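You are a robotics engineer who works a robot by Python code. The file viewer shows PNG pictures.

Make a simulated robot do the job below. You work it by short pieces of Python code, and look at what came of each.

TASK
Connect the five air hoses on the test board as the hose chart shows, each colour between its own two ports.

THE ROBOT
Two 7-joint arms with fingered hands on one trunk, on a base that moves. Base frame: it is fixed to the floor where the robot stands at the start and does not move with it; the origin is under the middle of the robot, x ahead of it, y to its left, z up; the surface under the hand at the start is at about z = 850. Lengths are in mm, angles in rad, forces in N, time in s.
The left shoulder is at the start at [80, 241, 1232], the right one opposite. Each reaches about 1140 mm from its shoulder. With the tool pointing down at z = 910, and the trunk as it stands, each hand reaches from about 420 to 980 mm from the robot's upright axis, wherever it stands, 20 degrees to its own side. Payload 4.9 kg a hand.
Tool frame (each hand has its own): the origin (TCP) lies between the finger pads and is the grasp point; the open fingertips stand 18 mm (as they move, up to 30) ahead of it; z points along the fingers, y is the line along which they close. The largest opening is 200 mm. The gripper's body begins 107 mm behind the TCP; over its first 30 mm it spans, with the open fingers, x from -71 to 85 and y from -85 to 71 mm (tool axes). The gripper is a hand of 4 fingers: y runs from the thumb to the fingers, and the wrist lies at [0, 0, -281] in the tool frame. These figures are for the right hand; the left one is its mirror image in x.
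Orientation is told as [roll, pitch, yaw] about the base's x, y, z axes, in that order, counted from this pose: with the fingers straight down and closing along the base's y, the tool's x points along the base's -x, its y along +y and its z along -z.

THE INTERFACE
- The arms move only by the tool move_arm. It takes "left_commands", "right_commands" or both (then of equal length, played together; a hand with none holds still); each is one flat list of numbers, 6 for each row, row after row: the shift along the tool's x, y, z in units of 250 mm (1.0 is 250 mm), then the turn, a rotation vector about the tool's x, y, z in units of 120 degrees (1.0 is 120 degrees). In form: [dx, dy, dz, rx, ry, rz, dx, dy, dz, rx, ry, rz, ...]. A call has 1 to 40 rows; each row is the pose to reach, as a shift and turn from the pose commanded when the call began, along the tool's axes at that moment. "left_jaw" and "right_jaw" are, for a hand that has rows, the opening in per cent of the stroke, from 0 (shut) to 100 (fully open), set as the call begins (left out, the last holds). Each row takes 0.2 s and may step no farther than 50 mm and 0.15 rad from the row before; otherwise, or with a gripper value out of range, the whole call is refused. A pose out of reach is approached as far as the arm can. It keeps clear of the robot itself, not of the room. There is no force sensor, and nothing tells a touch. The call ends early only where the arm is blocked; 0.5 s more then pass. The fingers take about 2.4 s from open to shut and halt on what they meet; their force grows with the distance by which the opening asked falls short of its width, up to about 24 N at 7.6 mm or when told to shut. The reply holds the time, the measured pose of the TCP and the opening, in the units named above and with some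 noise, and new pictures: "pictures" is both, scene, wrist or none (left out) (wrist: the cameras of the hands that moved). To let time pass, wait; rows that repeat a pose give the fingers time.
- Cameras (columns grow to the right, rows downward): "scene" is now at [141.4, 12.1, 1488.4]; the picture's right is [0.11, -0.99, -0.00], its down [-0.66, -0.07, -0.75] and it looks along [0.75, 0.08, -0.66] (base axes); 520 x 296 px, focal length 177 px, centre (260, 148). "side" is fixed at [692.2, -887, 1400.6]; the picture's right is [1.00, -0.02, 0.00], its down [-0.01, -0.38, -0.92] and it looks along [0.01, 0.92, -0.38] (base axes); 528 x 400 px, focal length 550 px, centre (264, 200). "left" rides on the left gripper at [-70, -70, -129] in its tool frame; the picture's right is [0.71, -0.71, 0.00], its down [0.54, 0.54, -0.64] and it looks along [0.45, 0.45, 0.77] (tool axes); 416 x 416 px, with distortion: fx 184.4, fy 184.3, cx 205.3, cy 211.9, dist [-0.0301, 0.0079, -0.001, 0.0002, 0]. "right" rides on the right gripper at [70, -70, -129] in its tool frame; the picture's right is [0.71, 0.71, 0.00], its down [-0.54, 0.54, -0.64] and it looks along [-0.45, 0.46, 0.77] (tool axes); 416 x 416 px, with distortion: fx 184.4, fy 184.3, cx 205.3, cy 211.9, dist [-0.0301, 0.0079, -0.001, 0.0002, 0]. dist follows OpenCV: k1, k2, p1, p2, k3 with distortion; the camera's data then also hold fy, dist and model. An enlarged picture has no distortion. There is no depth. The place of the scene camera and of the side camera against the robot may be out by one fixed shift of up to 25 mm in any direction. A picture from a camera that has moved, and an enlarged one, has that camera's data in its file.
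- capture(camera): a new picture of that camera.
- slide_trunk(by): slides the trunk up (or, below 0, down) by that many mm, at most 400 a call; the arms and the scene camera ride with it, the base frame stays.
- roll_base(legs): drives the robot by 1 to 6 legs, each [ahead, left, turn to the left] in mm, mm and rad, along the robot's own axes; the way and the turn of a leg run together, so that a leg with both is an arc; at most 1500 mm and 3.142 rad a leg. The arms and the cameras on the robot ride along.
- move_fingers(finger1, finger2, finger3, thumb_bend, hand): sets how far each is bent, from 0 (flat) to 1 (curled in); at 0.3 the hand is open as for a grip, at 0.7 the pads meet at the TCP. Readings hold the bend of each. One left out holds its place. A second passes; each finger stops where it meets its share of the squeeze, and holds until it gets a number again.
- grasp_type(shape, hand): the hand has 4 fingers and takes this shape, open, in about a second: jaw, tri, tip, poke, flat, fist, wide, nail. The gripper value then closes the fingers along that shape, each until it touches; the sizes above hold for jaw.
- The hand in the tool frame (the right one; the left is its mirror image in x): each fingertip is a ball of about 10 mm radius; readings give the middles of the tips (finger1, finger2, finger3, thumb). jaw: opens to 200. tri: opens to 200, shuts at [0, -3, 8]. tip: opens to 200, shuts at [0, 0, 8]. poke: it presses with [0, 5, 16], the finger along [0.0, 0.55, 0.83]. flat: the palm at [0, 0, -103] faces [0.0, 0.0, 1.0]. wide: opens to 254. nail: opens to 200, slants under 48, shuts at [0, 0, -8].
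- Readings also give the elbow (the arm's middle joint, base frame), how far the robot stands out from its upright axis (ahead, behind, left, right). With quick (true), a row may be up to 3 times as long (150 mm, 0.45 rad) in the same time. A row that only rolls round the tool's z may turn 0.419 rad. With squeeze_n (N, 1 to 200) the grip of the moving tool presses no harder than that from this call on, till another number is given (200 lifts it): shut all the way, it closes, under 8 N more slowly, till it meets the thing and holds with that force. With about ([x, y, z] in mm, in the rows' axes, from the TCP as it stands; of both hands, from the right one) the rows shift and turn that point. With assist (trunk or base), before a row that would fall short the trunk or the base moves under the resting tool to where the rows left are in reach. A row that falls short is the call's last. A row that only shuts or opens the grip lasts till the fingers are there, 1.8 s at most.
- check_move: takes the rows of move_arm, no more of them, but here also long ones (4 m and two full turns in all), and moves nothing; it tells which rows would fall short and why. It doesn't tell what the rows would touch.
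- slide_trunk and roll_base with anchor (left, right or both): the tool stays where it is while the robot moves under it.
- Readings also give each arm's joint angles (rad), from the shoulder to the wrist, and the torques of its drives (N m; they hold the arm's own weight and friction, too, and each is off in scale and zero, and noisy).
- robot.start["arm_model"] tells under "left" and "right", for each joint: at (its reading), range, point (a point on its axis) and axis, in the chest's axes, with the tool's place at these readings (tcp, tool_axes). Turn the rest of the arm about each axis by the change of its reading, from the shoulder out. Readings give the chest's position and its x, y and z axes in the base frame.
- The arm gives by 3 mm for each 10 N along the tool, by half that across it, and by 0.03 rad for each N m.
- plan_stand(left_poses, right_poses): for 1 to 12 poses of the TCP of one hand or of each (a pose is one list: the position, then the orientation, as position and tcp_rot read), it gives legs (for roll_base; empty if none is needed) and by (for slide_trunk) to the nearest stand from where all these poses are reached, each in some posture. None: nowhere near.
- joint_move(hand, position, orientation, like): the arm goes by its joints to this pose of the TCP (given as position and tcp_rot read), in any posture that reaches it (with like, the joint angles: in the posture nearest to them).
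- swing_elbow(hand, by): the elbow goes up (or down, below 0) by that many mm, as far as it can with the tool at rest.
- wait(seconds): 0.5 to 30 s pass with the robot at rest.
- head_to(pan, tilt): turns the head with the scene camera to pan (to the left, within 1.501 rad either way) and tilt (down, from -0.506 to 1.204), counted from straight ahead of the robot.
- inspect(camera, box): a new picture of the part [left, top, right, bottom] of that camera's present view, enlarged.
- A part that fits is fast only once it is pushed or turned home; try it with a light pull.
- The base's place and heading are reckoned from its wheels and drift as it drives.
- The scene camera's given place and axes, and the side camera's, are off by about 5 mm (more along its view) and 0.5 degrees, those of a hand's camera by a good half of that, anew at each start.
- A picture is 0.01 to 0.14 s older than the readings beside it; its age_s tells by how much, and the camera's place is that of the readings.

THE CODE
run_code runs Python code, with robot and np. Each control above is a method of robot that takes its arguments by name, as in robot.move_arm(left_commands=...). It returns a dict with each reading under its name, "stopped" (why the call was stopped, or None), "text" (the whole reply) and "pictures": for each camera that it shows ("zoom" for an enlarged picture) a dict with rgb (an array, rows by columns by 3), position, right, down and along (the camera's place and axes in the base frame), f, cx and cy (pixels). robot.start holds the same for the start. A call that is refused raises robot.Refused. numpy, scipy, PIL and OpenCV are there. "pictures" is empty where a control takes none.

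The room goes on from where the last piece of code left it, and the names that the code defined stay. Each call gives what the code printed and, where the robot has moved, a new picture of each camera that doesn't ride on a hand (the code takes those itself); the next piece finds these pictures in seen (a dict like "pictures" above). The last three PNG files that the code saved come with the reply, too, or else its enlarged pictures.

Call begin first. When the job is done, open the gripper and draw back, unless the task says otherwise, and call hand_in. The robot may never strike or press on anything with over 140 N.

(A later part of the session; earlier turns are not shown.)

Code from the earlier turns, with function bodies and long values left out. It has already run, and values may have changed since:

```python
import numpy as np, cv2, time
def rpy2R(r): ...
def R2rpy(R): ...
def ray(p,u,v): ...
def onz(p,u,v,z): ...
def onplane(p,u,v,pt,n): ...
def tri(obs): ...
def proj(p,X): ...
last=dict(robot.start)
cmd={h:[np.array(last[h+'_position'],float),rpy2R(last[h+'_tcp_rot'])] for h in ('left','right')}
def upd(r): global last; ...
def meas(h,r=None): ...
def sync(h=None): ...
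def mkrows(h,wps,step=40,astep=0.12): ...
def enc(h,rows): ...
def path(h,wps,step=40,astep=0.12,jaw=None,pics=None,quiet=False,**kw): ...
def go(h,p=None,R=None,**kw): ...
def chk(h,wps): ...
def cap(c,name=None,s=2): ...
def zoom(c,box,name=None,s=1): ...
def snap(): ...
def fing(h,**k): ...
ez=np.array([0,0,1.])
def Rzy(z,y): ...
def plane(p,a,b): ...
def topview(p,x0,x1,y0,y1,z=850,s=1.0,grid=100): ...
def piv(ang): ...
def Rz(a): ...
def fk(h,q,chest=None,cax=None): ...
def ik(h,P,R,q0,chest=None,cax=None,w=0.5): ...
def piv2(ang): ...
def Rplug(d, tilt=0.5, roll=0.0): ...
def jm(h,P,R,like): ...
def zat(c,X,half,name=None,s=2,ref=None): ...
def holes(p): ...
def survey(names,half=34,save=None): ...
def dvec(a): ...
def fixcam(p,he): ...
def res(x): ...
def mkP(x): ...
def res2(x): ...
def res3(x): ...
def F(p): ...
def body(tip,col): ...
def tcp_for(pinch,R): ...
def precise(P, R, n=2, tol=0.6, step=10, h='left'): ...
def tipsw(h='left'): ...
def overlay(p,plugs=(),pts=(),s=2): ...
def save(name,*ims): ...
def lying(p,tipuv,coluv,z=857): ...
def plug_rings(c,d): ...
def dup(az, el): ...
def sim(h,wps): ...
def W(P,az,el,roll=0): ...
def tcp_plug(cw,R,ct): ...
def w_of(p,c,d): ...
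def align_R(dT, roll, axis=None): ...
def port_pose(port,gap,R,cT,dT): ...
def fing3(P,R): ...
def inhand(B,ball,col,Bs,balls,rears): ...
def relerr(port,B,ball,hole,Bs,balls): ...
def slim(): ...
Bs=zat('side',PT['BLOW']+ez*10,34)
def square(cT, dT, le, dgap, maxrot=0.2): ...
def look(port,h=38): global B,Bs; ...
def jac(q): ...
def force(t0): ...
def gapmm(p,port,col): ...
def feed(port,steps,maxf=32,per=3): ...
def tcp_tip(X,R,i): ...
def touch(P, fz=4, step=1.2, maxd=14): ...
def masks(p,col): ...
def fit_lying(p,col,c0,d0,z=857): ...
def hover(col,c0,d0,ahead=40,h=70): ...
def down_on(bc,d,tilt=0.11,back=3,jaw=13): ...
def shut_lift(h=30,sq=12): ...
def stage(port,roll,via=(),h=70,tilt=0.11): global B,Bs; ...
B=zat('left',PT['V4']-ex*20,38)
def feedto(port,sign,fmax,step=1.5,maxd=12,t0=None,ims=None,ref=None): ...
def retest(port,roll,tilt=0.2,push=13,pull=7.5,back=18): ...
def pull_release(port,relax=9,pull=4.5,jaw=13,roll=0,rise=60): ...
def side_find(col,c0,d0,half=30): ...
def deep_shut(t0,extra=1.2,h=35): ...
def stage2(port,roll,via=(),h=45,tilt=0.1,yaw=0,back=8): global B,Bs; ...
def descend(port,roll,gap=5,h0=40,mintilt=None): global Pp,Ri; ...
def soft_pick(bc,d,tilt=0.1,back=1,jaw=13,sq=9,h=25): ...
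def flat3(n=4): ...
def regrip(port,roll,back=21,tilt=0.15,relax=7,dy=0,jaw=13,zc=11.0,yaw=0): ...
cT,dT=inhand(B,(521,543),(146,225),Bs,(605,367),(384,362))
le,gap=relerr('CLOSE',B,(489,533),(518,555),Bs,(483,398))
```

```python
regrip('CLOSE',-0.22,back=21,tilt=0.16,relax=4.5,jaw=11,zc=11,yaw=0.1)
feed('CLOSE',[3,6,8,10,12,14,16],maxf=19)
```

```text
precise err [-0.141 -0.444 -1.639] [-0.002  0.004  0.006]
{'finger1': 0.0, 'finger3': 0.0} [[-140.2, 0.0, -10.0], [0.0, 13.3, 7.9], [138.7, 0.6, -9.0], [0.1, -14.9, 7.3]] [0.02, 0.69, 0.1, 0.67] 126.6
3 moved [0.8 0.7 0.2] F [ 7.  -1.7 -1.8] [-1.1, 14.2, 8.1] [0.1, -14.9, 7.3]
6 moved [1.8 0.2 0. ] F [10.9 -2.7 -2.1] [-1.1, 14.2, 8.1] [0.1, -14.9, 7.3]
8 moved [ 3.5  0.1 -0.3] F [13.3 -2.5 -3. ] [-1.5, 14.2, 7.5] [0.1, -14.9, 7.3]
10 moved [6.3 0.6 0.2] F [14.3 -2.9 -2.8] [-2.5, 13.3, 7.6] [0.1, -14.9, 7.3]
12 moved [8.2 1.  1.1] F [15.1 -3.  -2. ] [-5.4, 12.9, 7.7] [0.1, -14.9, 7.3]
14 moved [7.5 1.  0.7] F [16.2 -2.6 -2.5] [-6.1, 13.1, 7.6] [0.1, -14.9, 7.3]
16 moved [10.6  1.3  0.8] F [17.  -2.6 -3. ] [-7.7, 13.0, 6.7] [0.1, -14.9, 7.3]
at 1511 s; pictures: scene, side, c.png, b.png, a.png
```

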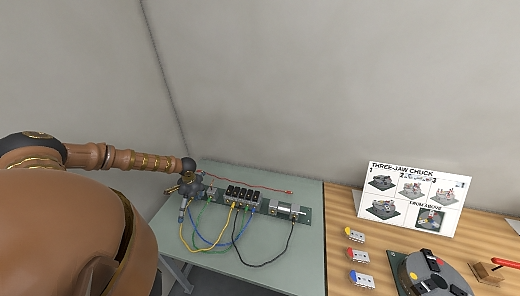

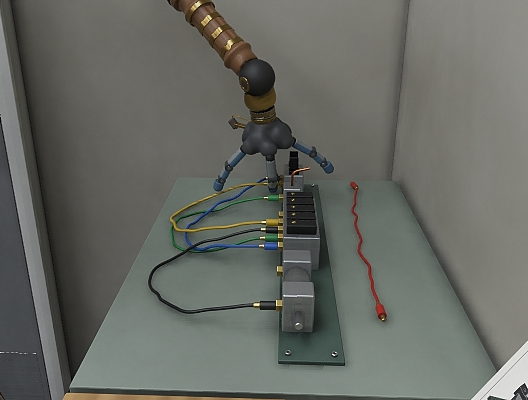

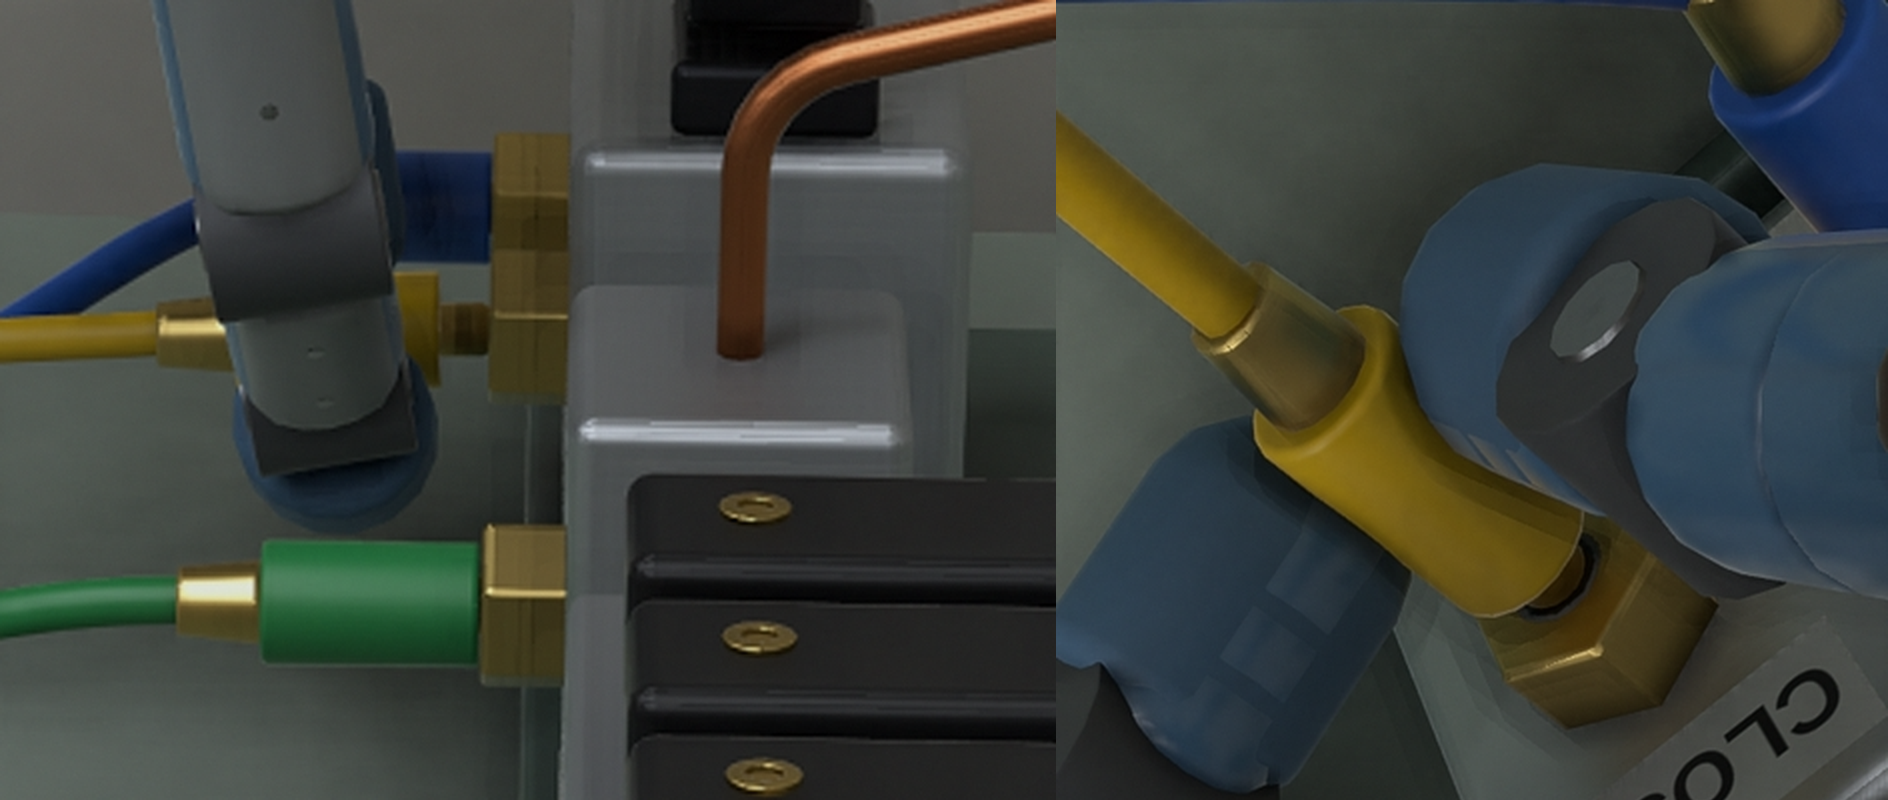

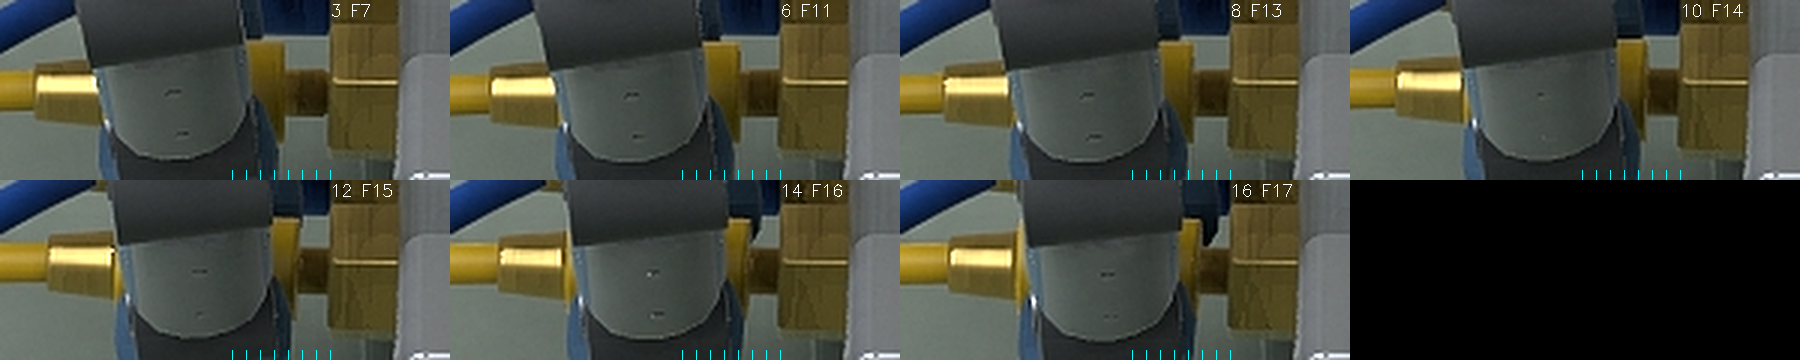

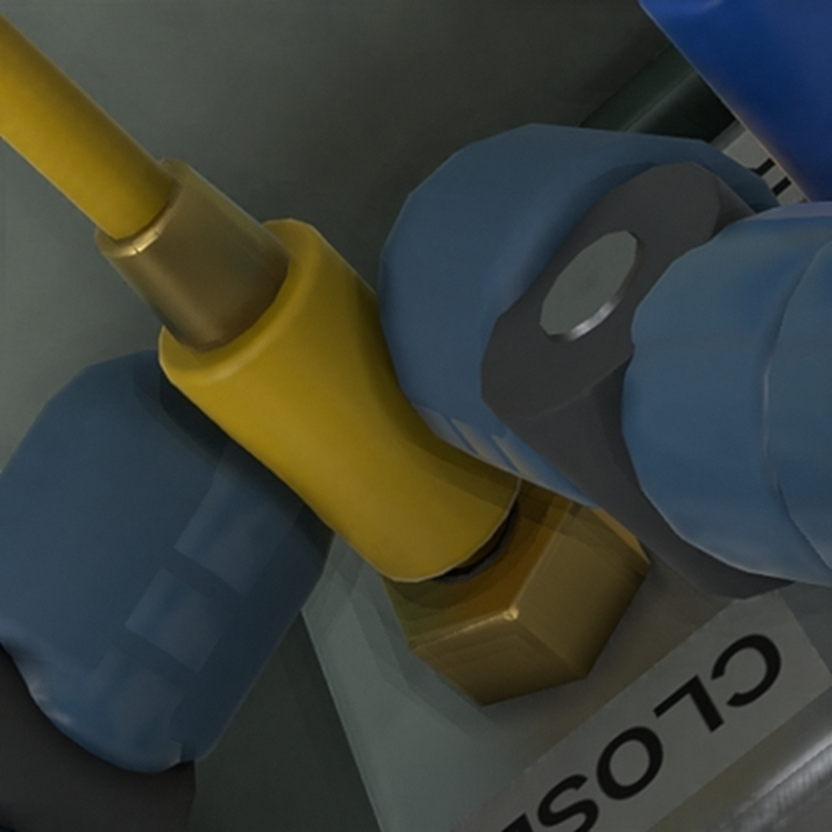

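```python
regrip('CLOSE',-0.22,back=20,tilt=0.16,relax=11,jaw=11,zc=11,yaw=0.1)
feed('CLOSE',[4,7,10,12,14,16],maxf=22)
```

```text
precise err [ 0.061  0.917 -0.739] [-0.002  0.002  0.006]
{'finger1': 0.0, 'finger3': 0.0} [[-138.1, -0.7, -9.3], [0.0, 15.5, 8.0], [139.6, 0.3, -9.4], [-0.1, -13.0, 7.1]] [0.11, 0.68, 0.01, 0.68] 125.0
4 moved [1.4 1.1 0.1] F [ 7.   0.3 -1.1] [-1.2, 14.7, 7.9] [-0.1, -13.0, 7.1]
7 moved [ 1.8  0.7 -0.5] F [12.1 -1.4 -0.7] [-2.4, 15.2, 8.1] [-0.1, -13.0, 7.1]
10 moved [4.7 1.1 0.5] F [11.6 -1.6 -1.9] [-4.0, 14.0, 6.3] [-0.1, -13.0, 7.1]
12 moved [ 6.8  0.7 -0.5] F [13.  -2.2 -2.6] [-4.0, 14.0, 6.3] [-0.1, -13.0, 7.1]
14 moved [ 7.6  1.2 -0.2] F [12.8 -1.1 -1. ] [-4.0, 14.0, 6.3] [-0.1, -13.0, 7.1]
16 moved [10.7  0.   0.1] F [14.5 -1.6 -1.8] [-4.6, 14.2, 7.7] [-0.1, -13.0, 7.1]
at 1527 s; pictures: scene, side, c.png, b.png, a.png
```

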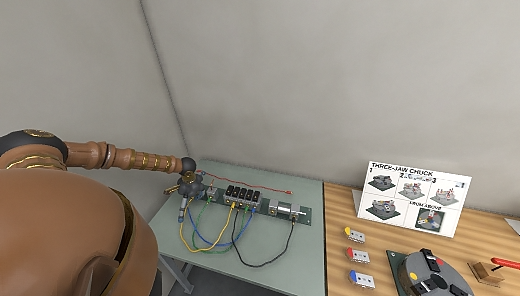

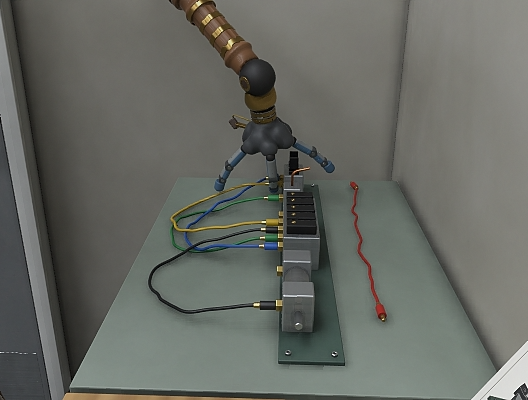

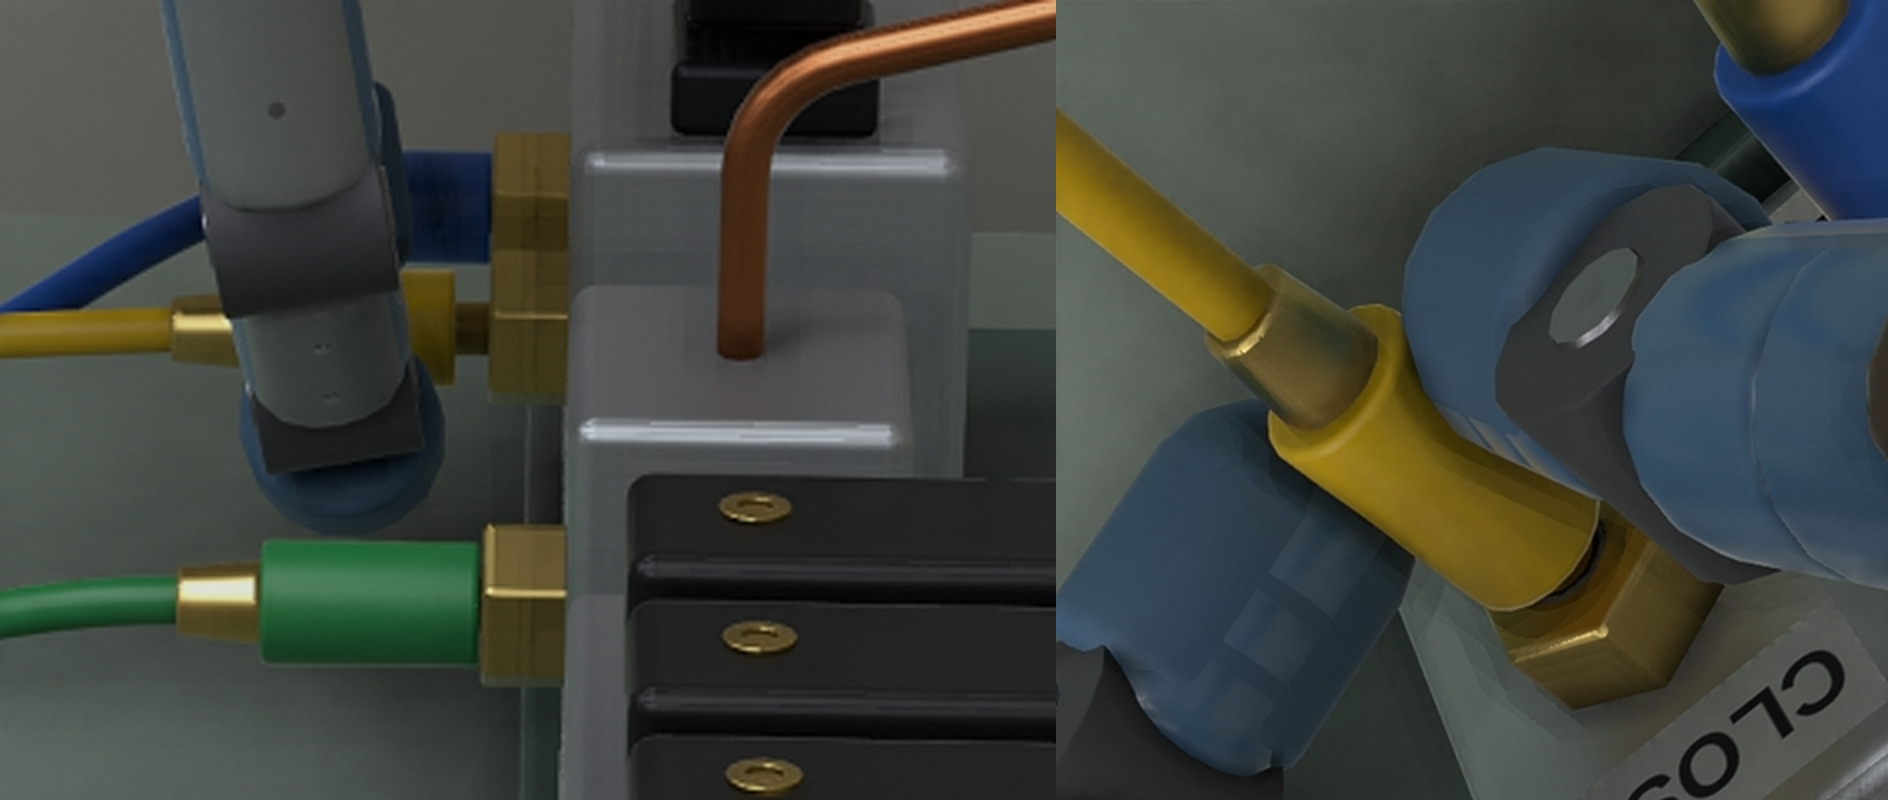

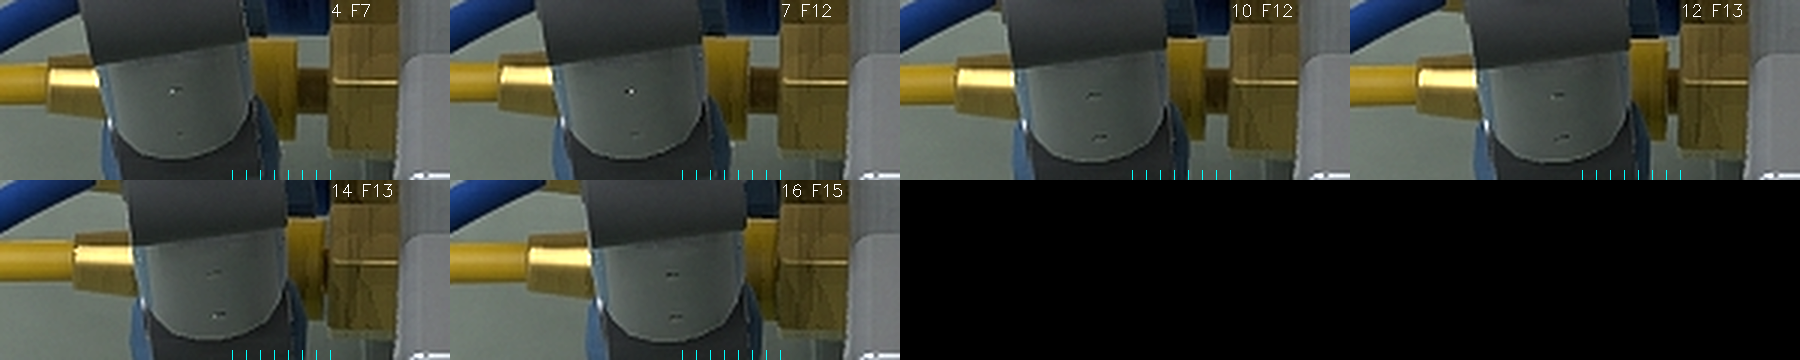

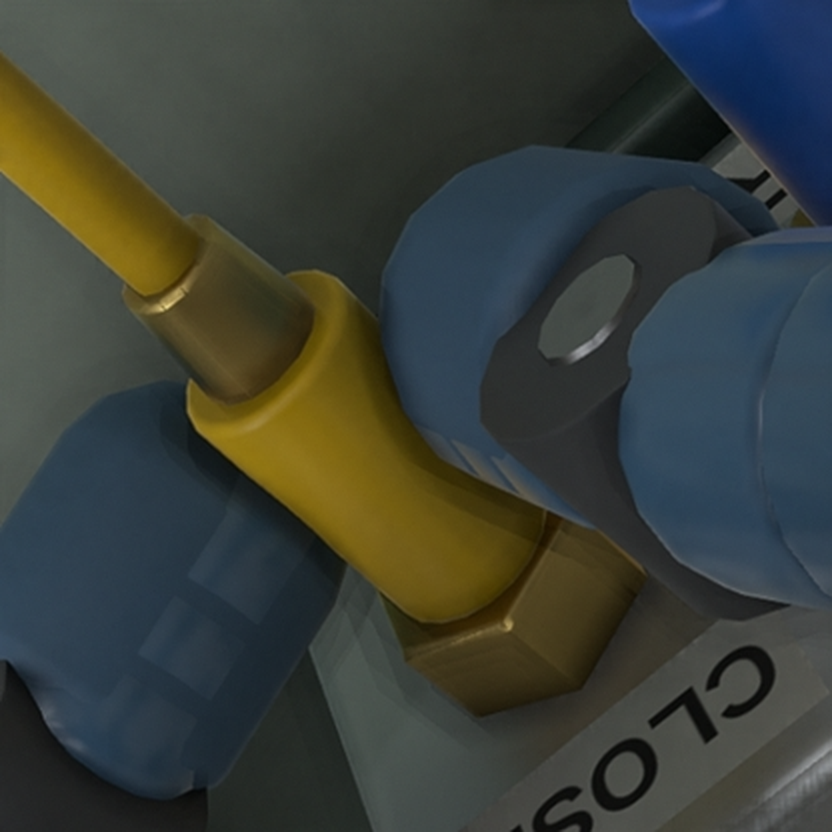

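```python
feed('CLOSE',[1.5,3],maxf=8)
pull_release('CLOSE',relax=11,jaw=11,rise=70)
```

```text
1.5 moved [ 1.2  0.1 -0.8] F [0.7 1.  0.3] [-5.7, 13.3, 7.0] [-0.1, -13.0, 7.1]
3 moved [ 2.2 -0.5 -0.1] F [ 2.  -0.4  0.8] [-7.4, 13.9, 7.0] [-0.1, -13.0, 7.1]
neutral [-5.3, 13.5, 7.1] [-0.1, -13.0, 7.1]
  -1.5 F [-4.2 -0.2  1.2] [-5.3, 13.5, 7.1] [-0.1, -13.0, 7.1]
  -3.0 F [-5.   0.2  1.2] [-5.3, 13.5, 7.1] [-0.1, -13.0, 7.1]
  -4.5 F [-8.7  0.7  1.1] [-3.4, 13.9, 7.4] [-0.1, -13.0, 7.1]
at 1540 s; pictures: scene, side, b.png, a.png
```

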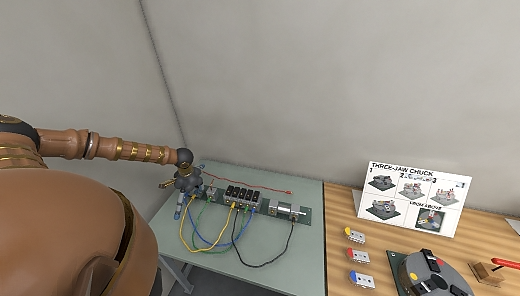

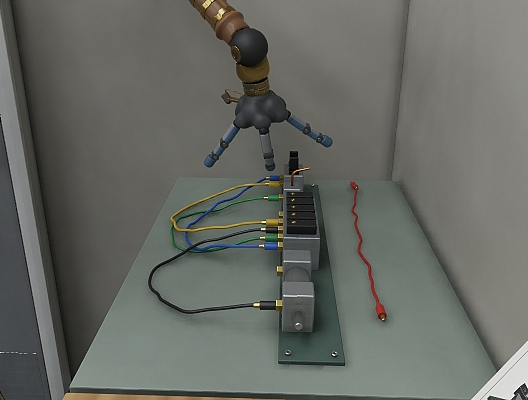

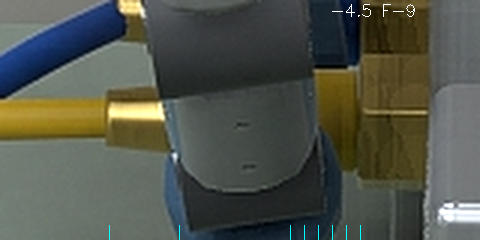

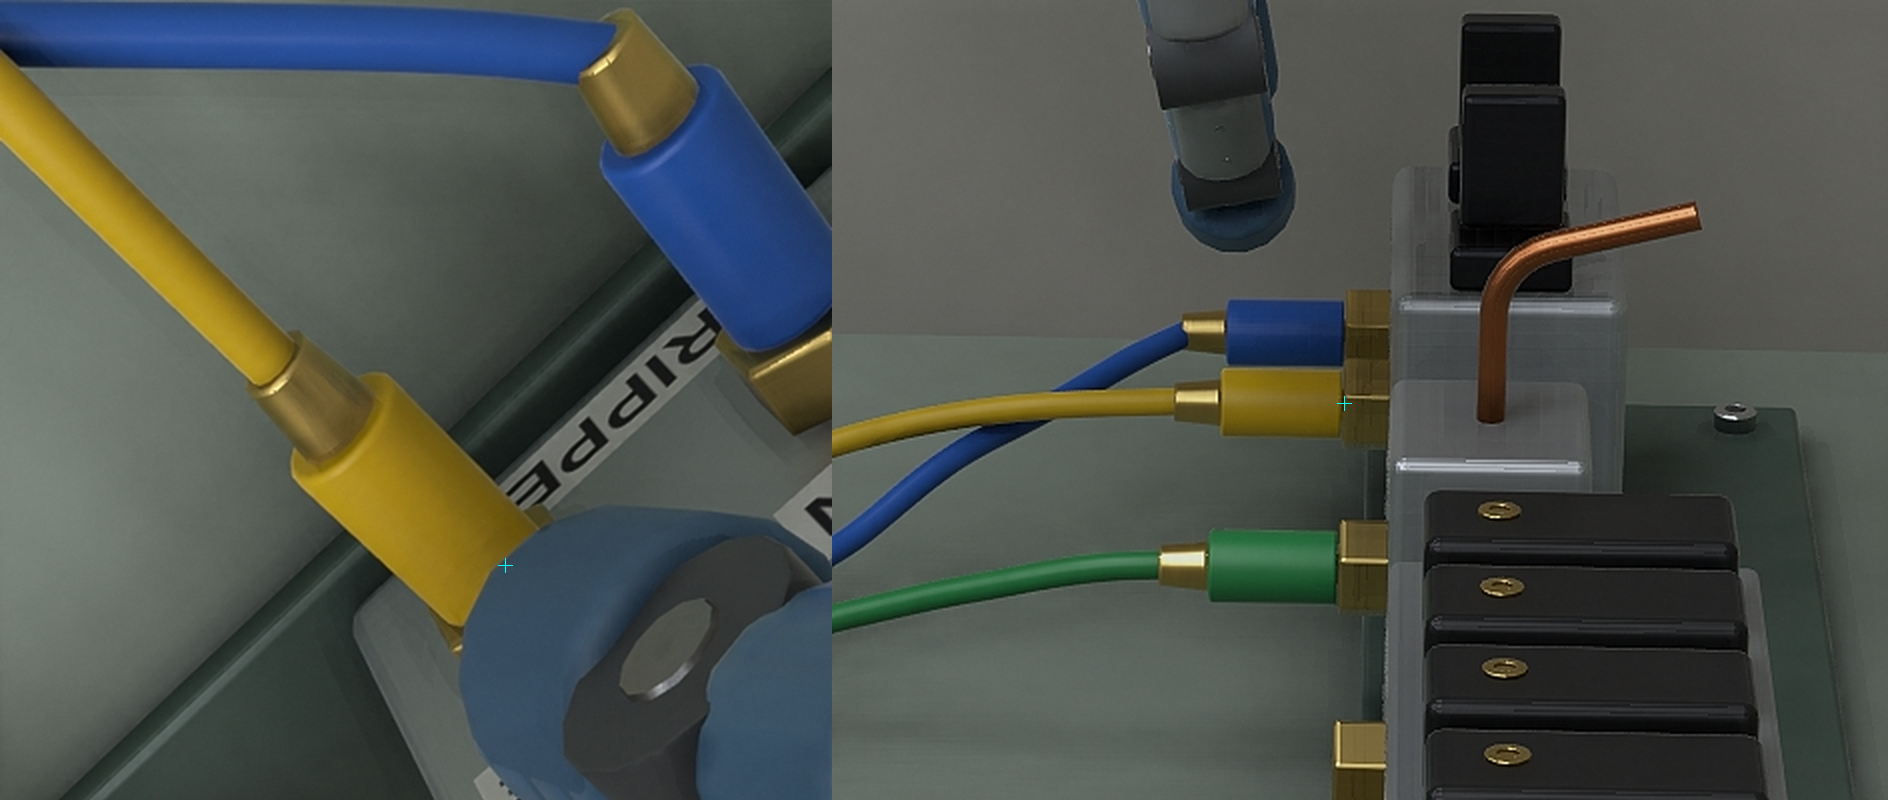

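```python
retest('CLOSE',-0.22,tilt=0.18,push=13,pull=7)
```

```text
precise err [-1.007  1.411 -0.362] [-0.005  0.003  0.004]
{'finger1': 0.0, 'finger3': 0.0} [[-124.5, -0.2, 3.0], [-0.5, 15.2, 7.4], [137.6, 0.2, -7.7], [-0.2, -12.0, 7.5]] [0.19, 0.68, 0.12, 0.68] 110.0
  1.5 F [3.  0.2 2. ] [-1.2, 15.2, 6.9] [-0.2, -12.0, 7.5]
  3.0 F [ 6.1 -1.1  0. ] [-1.2, 15.2, 6.9] [-0.2, -12.0, 7.5]
  4.5 F [ 8.7 -1.2 -0.2] [-1.7, 15.7, 7.3] [-0.2, -12.0, 7.5]
  6.0 F [12.2 -2.3 -1.2] [-1.7, 15.7, 7.3] [-0.2, -12.0, 7.5]
  7.5 F [13.8 -2.  -1.7] [-3.0, 15.0, 6.3] [-0.2, -12.0, 7.5]
  -1.5 F [-2.5 -0.7  0. ] [-1.0, 14.7, 7.1] [-0.2, -12.0, 7.5]
  -3.0 F [-6.1  0.2  1.3] [0.7, 14.6, 8.1] [-0.2, -12.0, 7.5]
  -4.5 F [-8.3 -0.1  1.3] [0.7, 14.6, 8.1] [-0.2, -12.0, 7.5]
at 1565 s; pictures: scene, side, b.png, a.png
```

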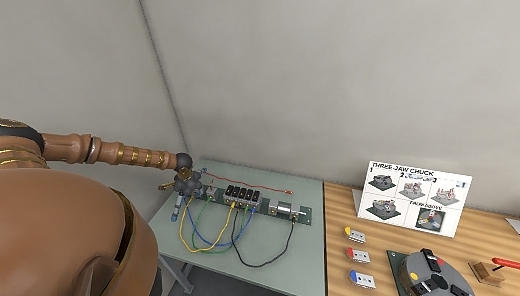

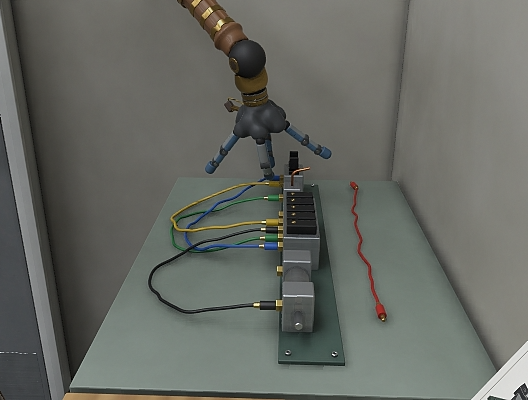

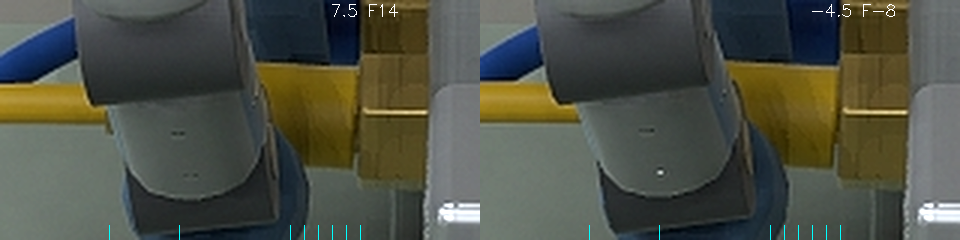

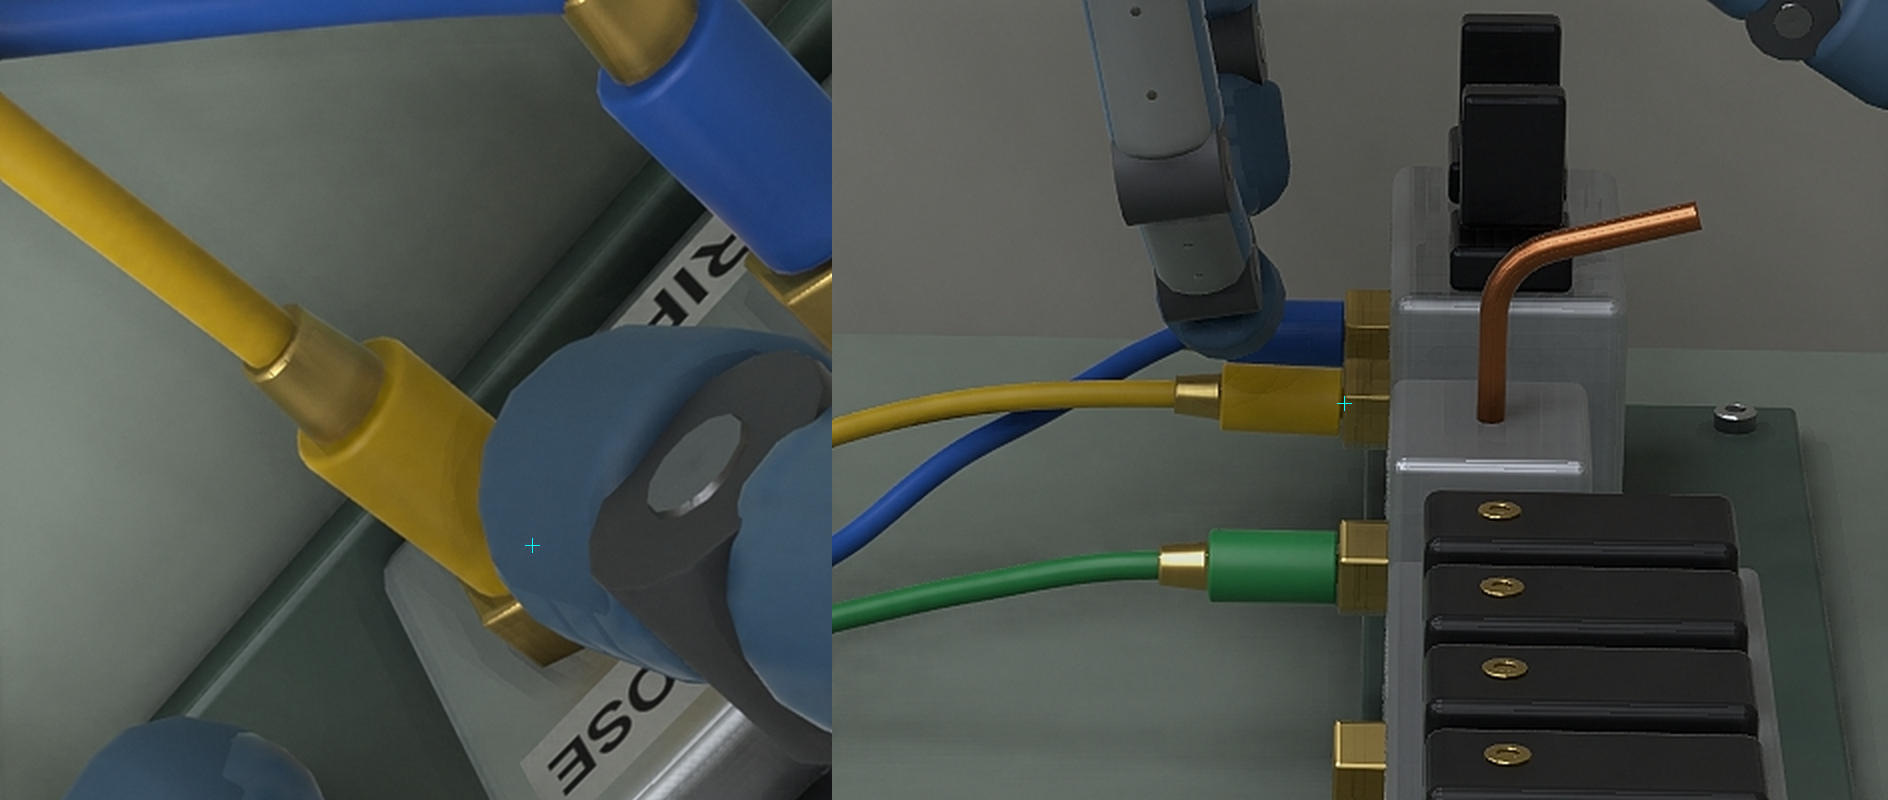

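```python
r=go('left',cmd['left'][0]+ez*70,step=15)
r=path('left',[W([740,250,1080],-0.3,0.1)],step=30)
print(r['left_joint angles'],r['left_elbow'] if 'left_elbow' in r else None)
for j in robot.start['arm_model']['left']['joints'] if 'joints' in robot.start['arm_model']['left'] else []: print(j['range'])
for P,az in (([940,410,870],1.3),([920,350,870],1.2),([930,400,870],1.0),([960,505,870],1.5)):
    print(P,az,sim('left',[W([850,330,1050],az*0.6,0.1),W([P[0],P[1],960],az,0.1),W(P,az,0.1)]))
print(sim('left',[W([860,0,1050],-1.2,0.1),W([908,-82,940],-1.6,0.1),W([908,-82,865],-1.6,0.1)]))
S=cap('side');save('a.png',topview(F(S),420,1100,-280,600,z=855,s=1.3))
```

```text
left at [ 729.8  420.9 1013.7] rpy [-0.219  0.173  3.046] err [-0.795  1.951 -1.792] 0.006 w 27.7 t 1566.0
left at [ 741.9  251.4 1079. ] rpy [-0.001  0.092  2.783] err [ 1.9  1.4 -1. ] 0.008 w 28.0 t 1567.9
[1.433, 1.855, -1.99, 2.075, 1.581, -0.99, -1.038] [441.3, 512.2, 1553.7]
[940, 410, 870] 1.3 True
[920, 350, 870] 1.2 True
[930, 400, 870] 1.0 True
[960, 505, 870] 1.5 True
True
at 1568 s; pictures: scene, side, a.png
```

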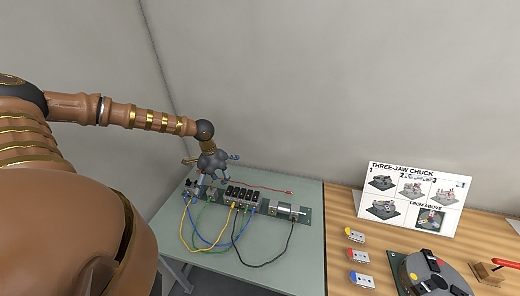

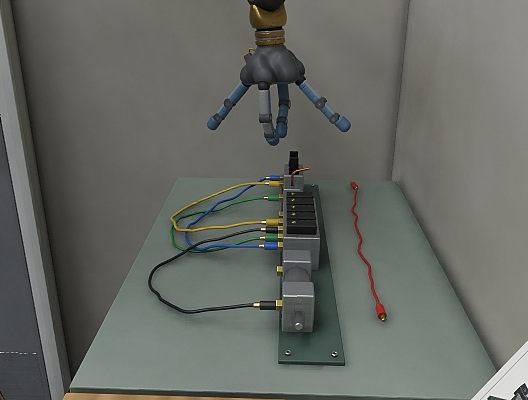

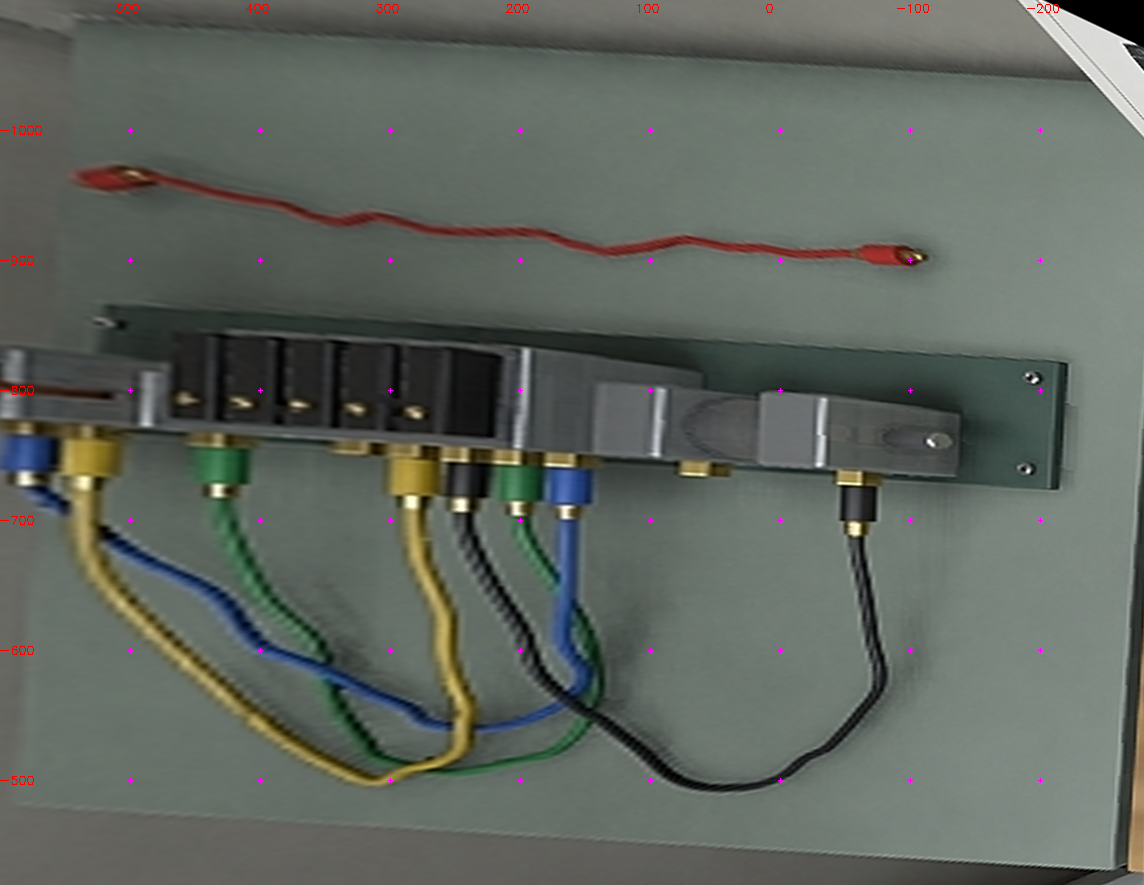

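```python
r=path('left',[W([850,20,1070],-1.1,0.1)],step=35)
c,d=side_find('red',[905,-85],np.array([0,-1,0.]))
c,d=hover('red',c,d)
print(last['left_joint angles'])
```

```text
left at [ 852.    21.7 1069.9] rpy [0.004 0.098 1.984] err [ 2.   1.7 -0.1] 0.005 w 28.0 t 1570.8
plug [903.273 -87.549 857.   ] [-0.039 -0.999  0.   ] score 5486
left at [ 901.3 -125.5  928.6] rpy [-0.001  0.105  1.533] err [-0.417  2.018  1.6  ] 0.005 w 28.0 t 1573.8
plug [908.826 -82.837 857.   ] [-0.041 -0.999  0.   ] score 10985
[0.55, 1.449, -1.957, 1.246, 1.641, -1.077, -2.19]
at 1574 s; pictures: scene, side, a.png
```

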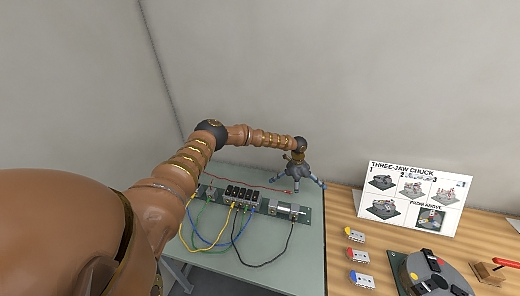

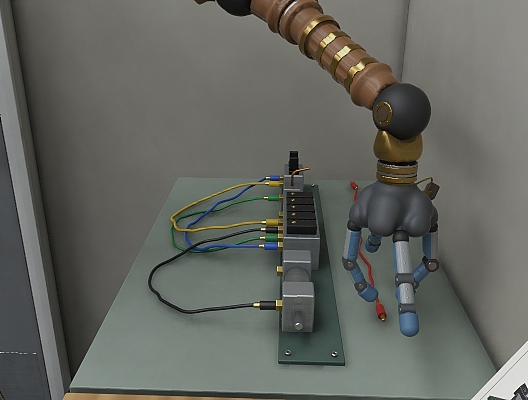

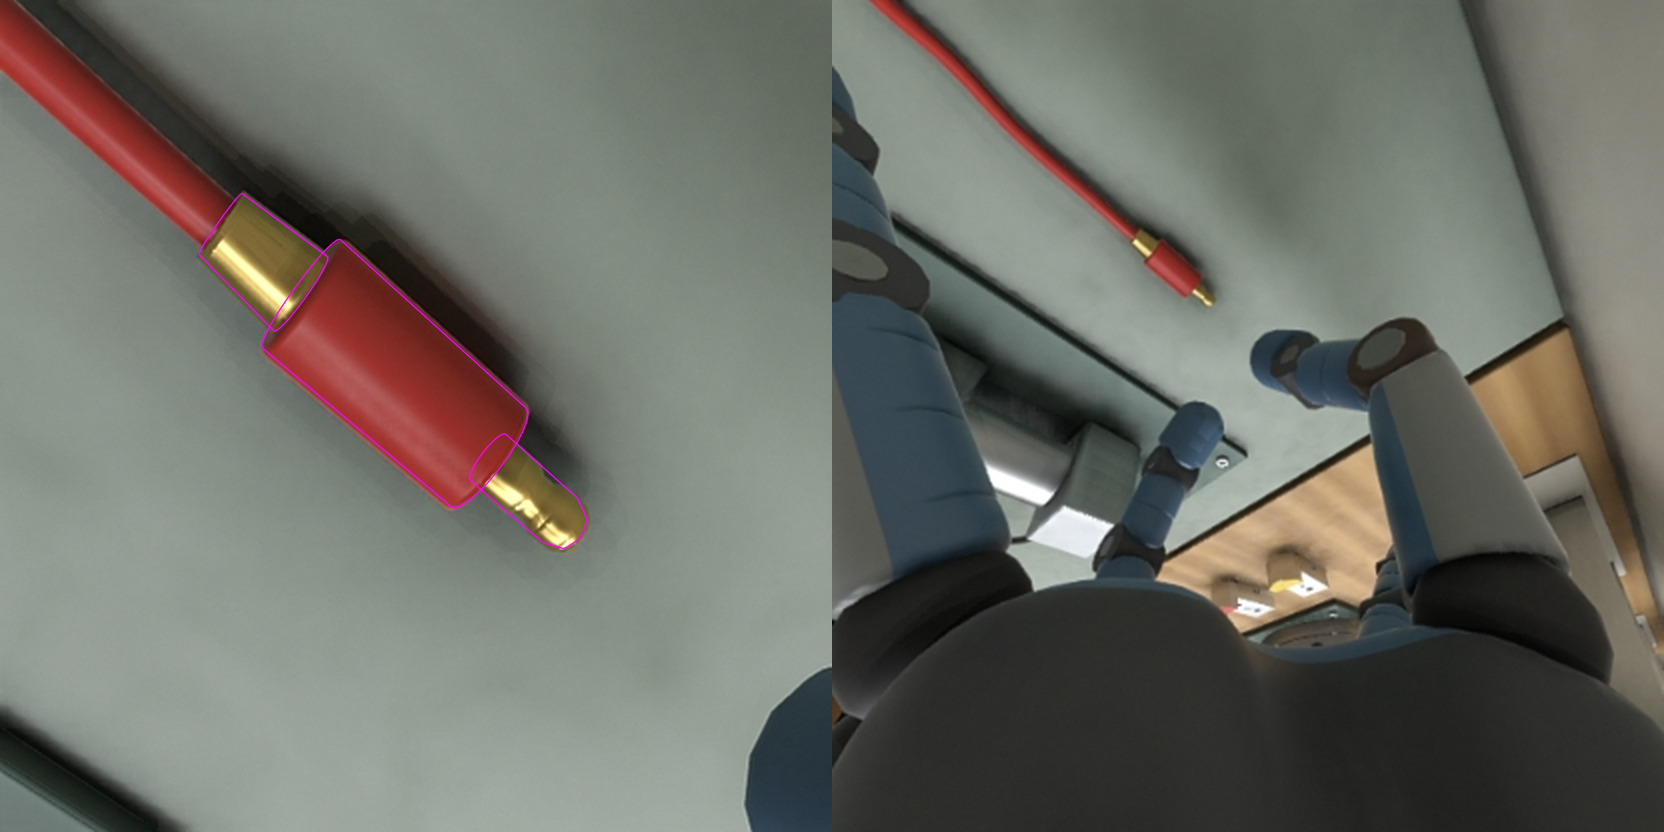

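```python
soft_pick(c,d,tilt=0.1,back=2,jaw=13,sq=10,h=25)
r=fing('left',finger1=0.0,finger3=0.0)
```

```text
precise err [-0.341 -1.559 -0.66 ] [-0.001  0.005  0.004]
touch after 3.6 F [ 1.3 -0.4 -4.8] lag 2.2 tips z [868.8 862.1 896.  861.9]
[[-146.1, 0.3, -13.6], [0.2, 22.8, 8.1], [144.8, 0.6, -11.5], [0.3, -22.6, 8.0]]
press [ 0.   0.9 -6.1] [867.7 861.  894.9 861.2]
shut [[-146.1, 0.3, -13.6], [0.4, 16.4, 8.1], [141.8, 0.3, -9.8], [0.6, -15.5, 8.3]] [ 0.2 -0.1 -6.5]
lift [[-119.4, 0.3, 4.6], [0.1, 14.1, 6.2], [115.9, -0.6, 6.2], [0.5, -12.5, 7.3]] 11.9 [0.602, 1.4, -1.981, 1.211, 1.621, -1.047, -2.267]
{'finger1': 0.0, 'finger3': 0.0} [[-128.3, 0.8, -1.1], [0.1, 14.1, 6.2], [128.1, 0.0, 0.2], [0.5, -12.5, 7.3]] [0.18, 0.69, 0.18, 0.68] 113.6
at 1586 s; pictures: scene, side, a.png
```

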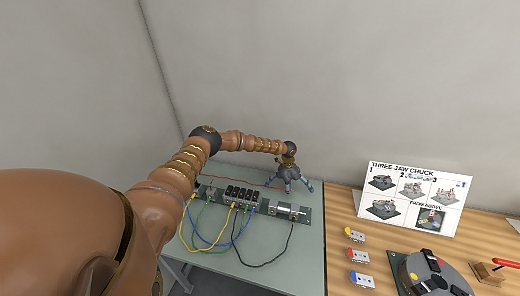

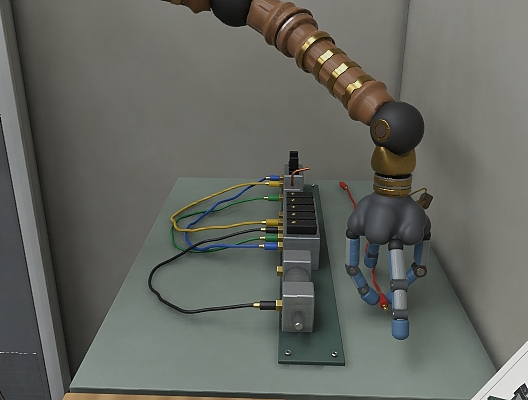

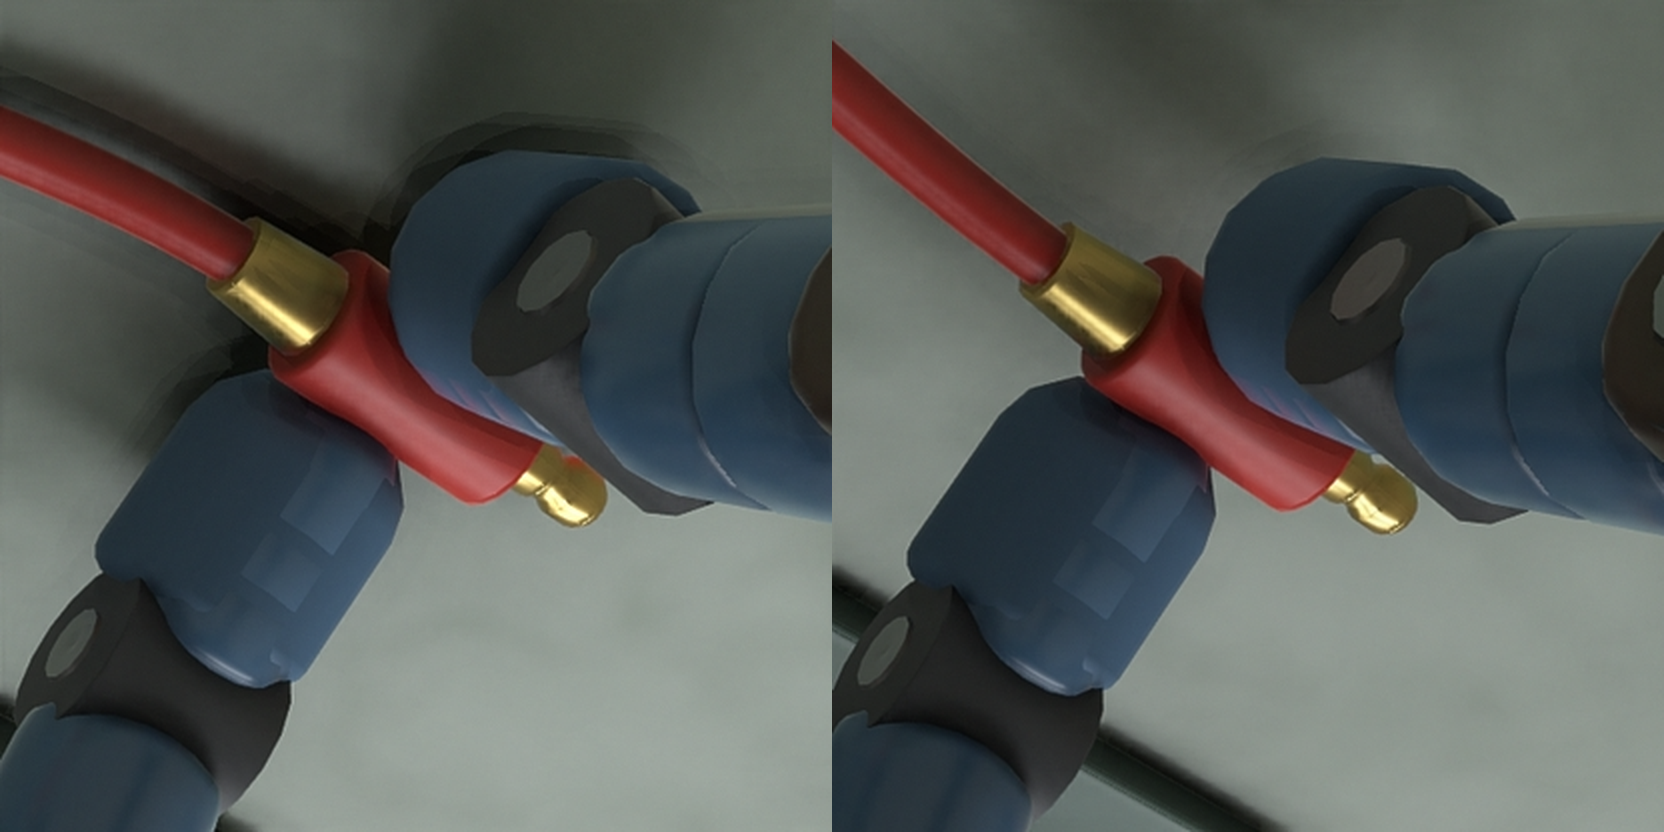

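```python
r=go('left',cmd['left'][0]+ez*40,step=10,quiet=True);flat3()
r=path('left',[W([900,-70,1020],-1.5,0.15),W([850,-50,1070],-1.2,0.15),W([780,-30,1070],-0.75,0.12)],step=18,astep=0.07)
print(r['left_fingertips'],r['left_joint angles'])
A2=zat('left',meas('left')[0],45);save('a.png',overlay(A2),overlay(cap('left')))
save('b.png',overlay(zoom('side',[200,60,480,340])))
```

```text
{'finger1': 0.0, 'finger3': 0.0} [[-137.5, 0.0, -6.5], [0.1, 14.1, 6.2], [135.7, 0.2, -8.6], [0.5, -12.5, 7.3]] [0.11, 0.69, 0.12, 0.68] 124.4
{'finger1': 0.0, 'finger3': 0.0} [[-140.4, -0.1, -10.4], [0.1, 14.1, 6.2], [139.2, 0.2, -10.1], [0.5, -12.5, 7.3]] [0.0, 0.69, 0.09, 0.68] 126.9
left at [ 781.2  -28.5 1069.9] rpy [0.007 0.117 2.334] err [ 1.2  1.5 -0.1] 0.008 w 126.9 t 1594.3
[[-140.4, -0.1, -10.4], [0.1, 14.1, 6.2], [139.2, 0.2, -10.1], [0.5, -12.5, 7.3]] [0.899, 1.77, -1.943, 1.944, 1.573, -1.049, -1.059]
at 1595 s; pictures: scene, side, a.png, b.png
```

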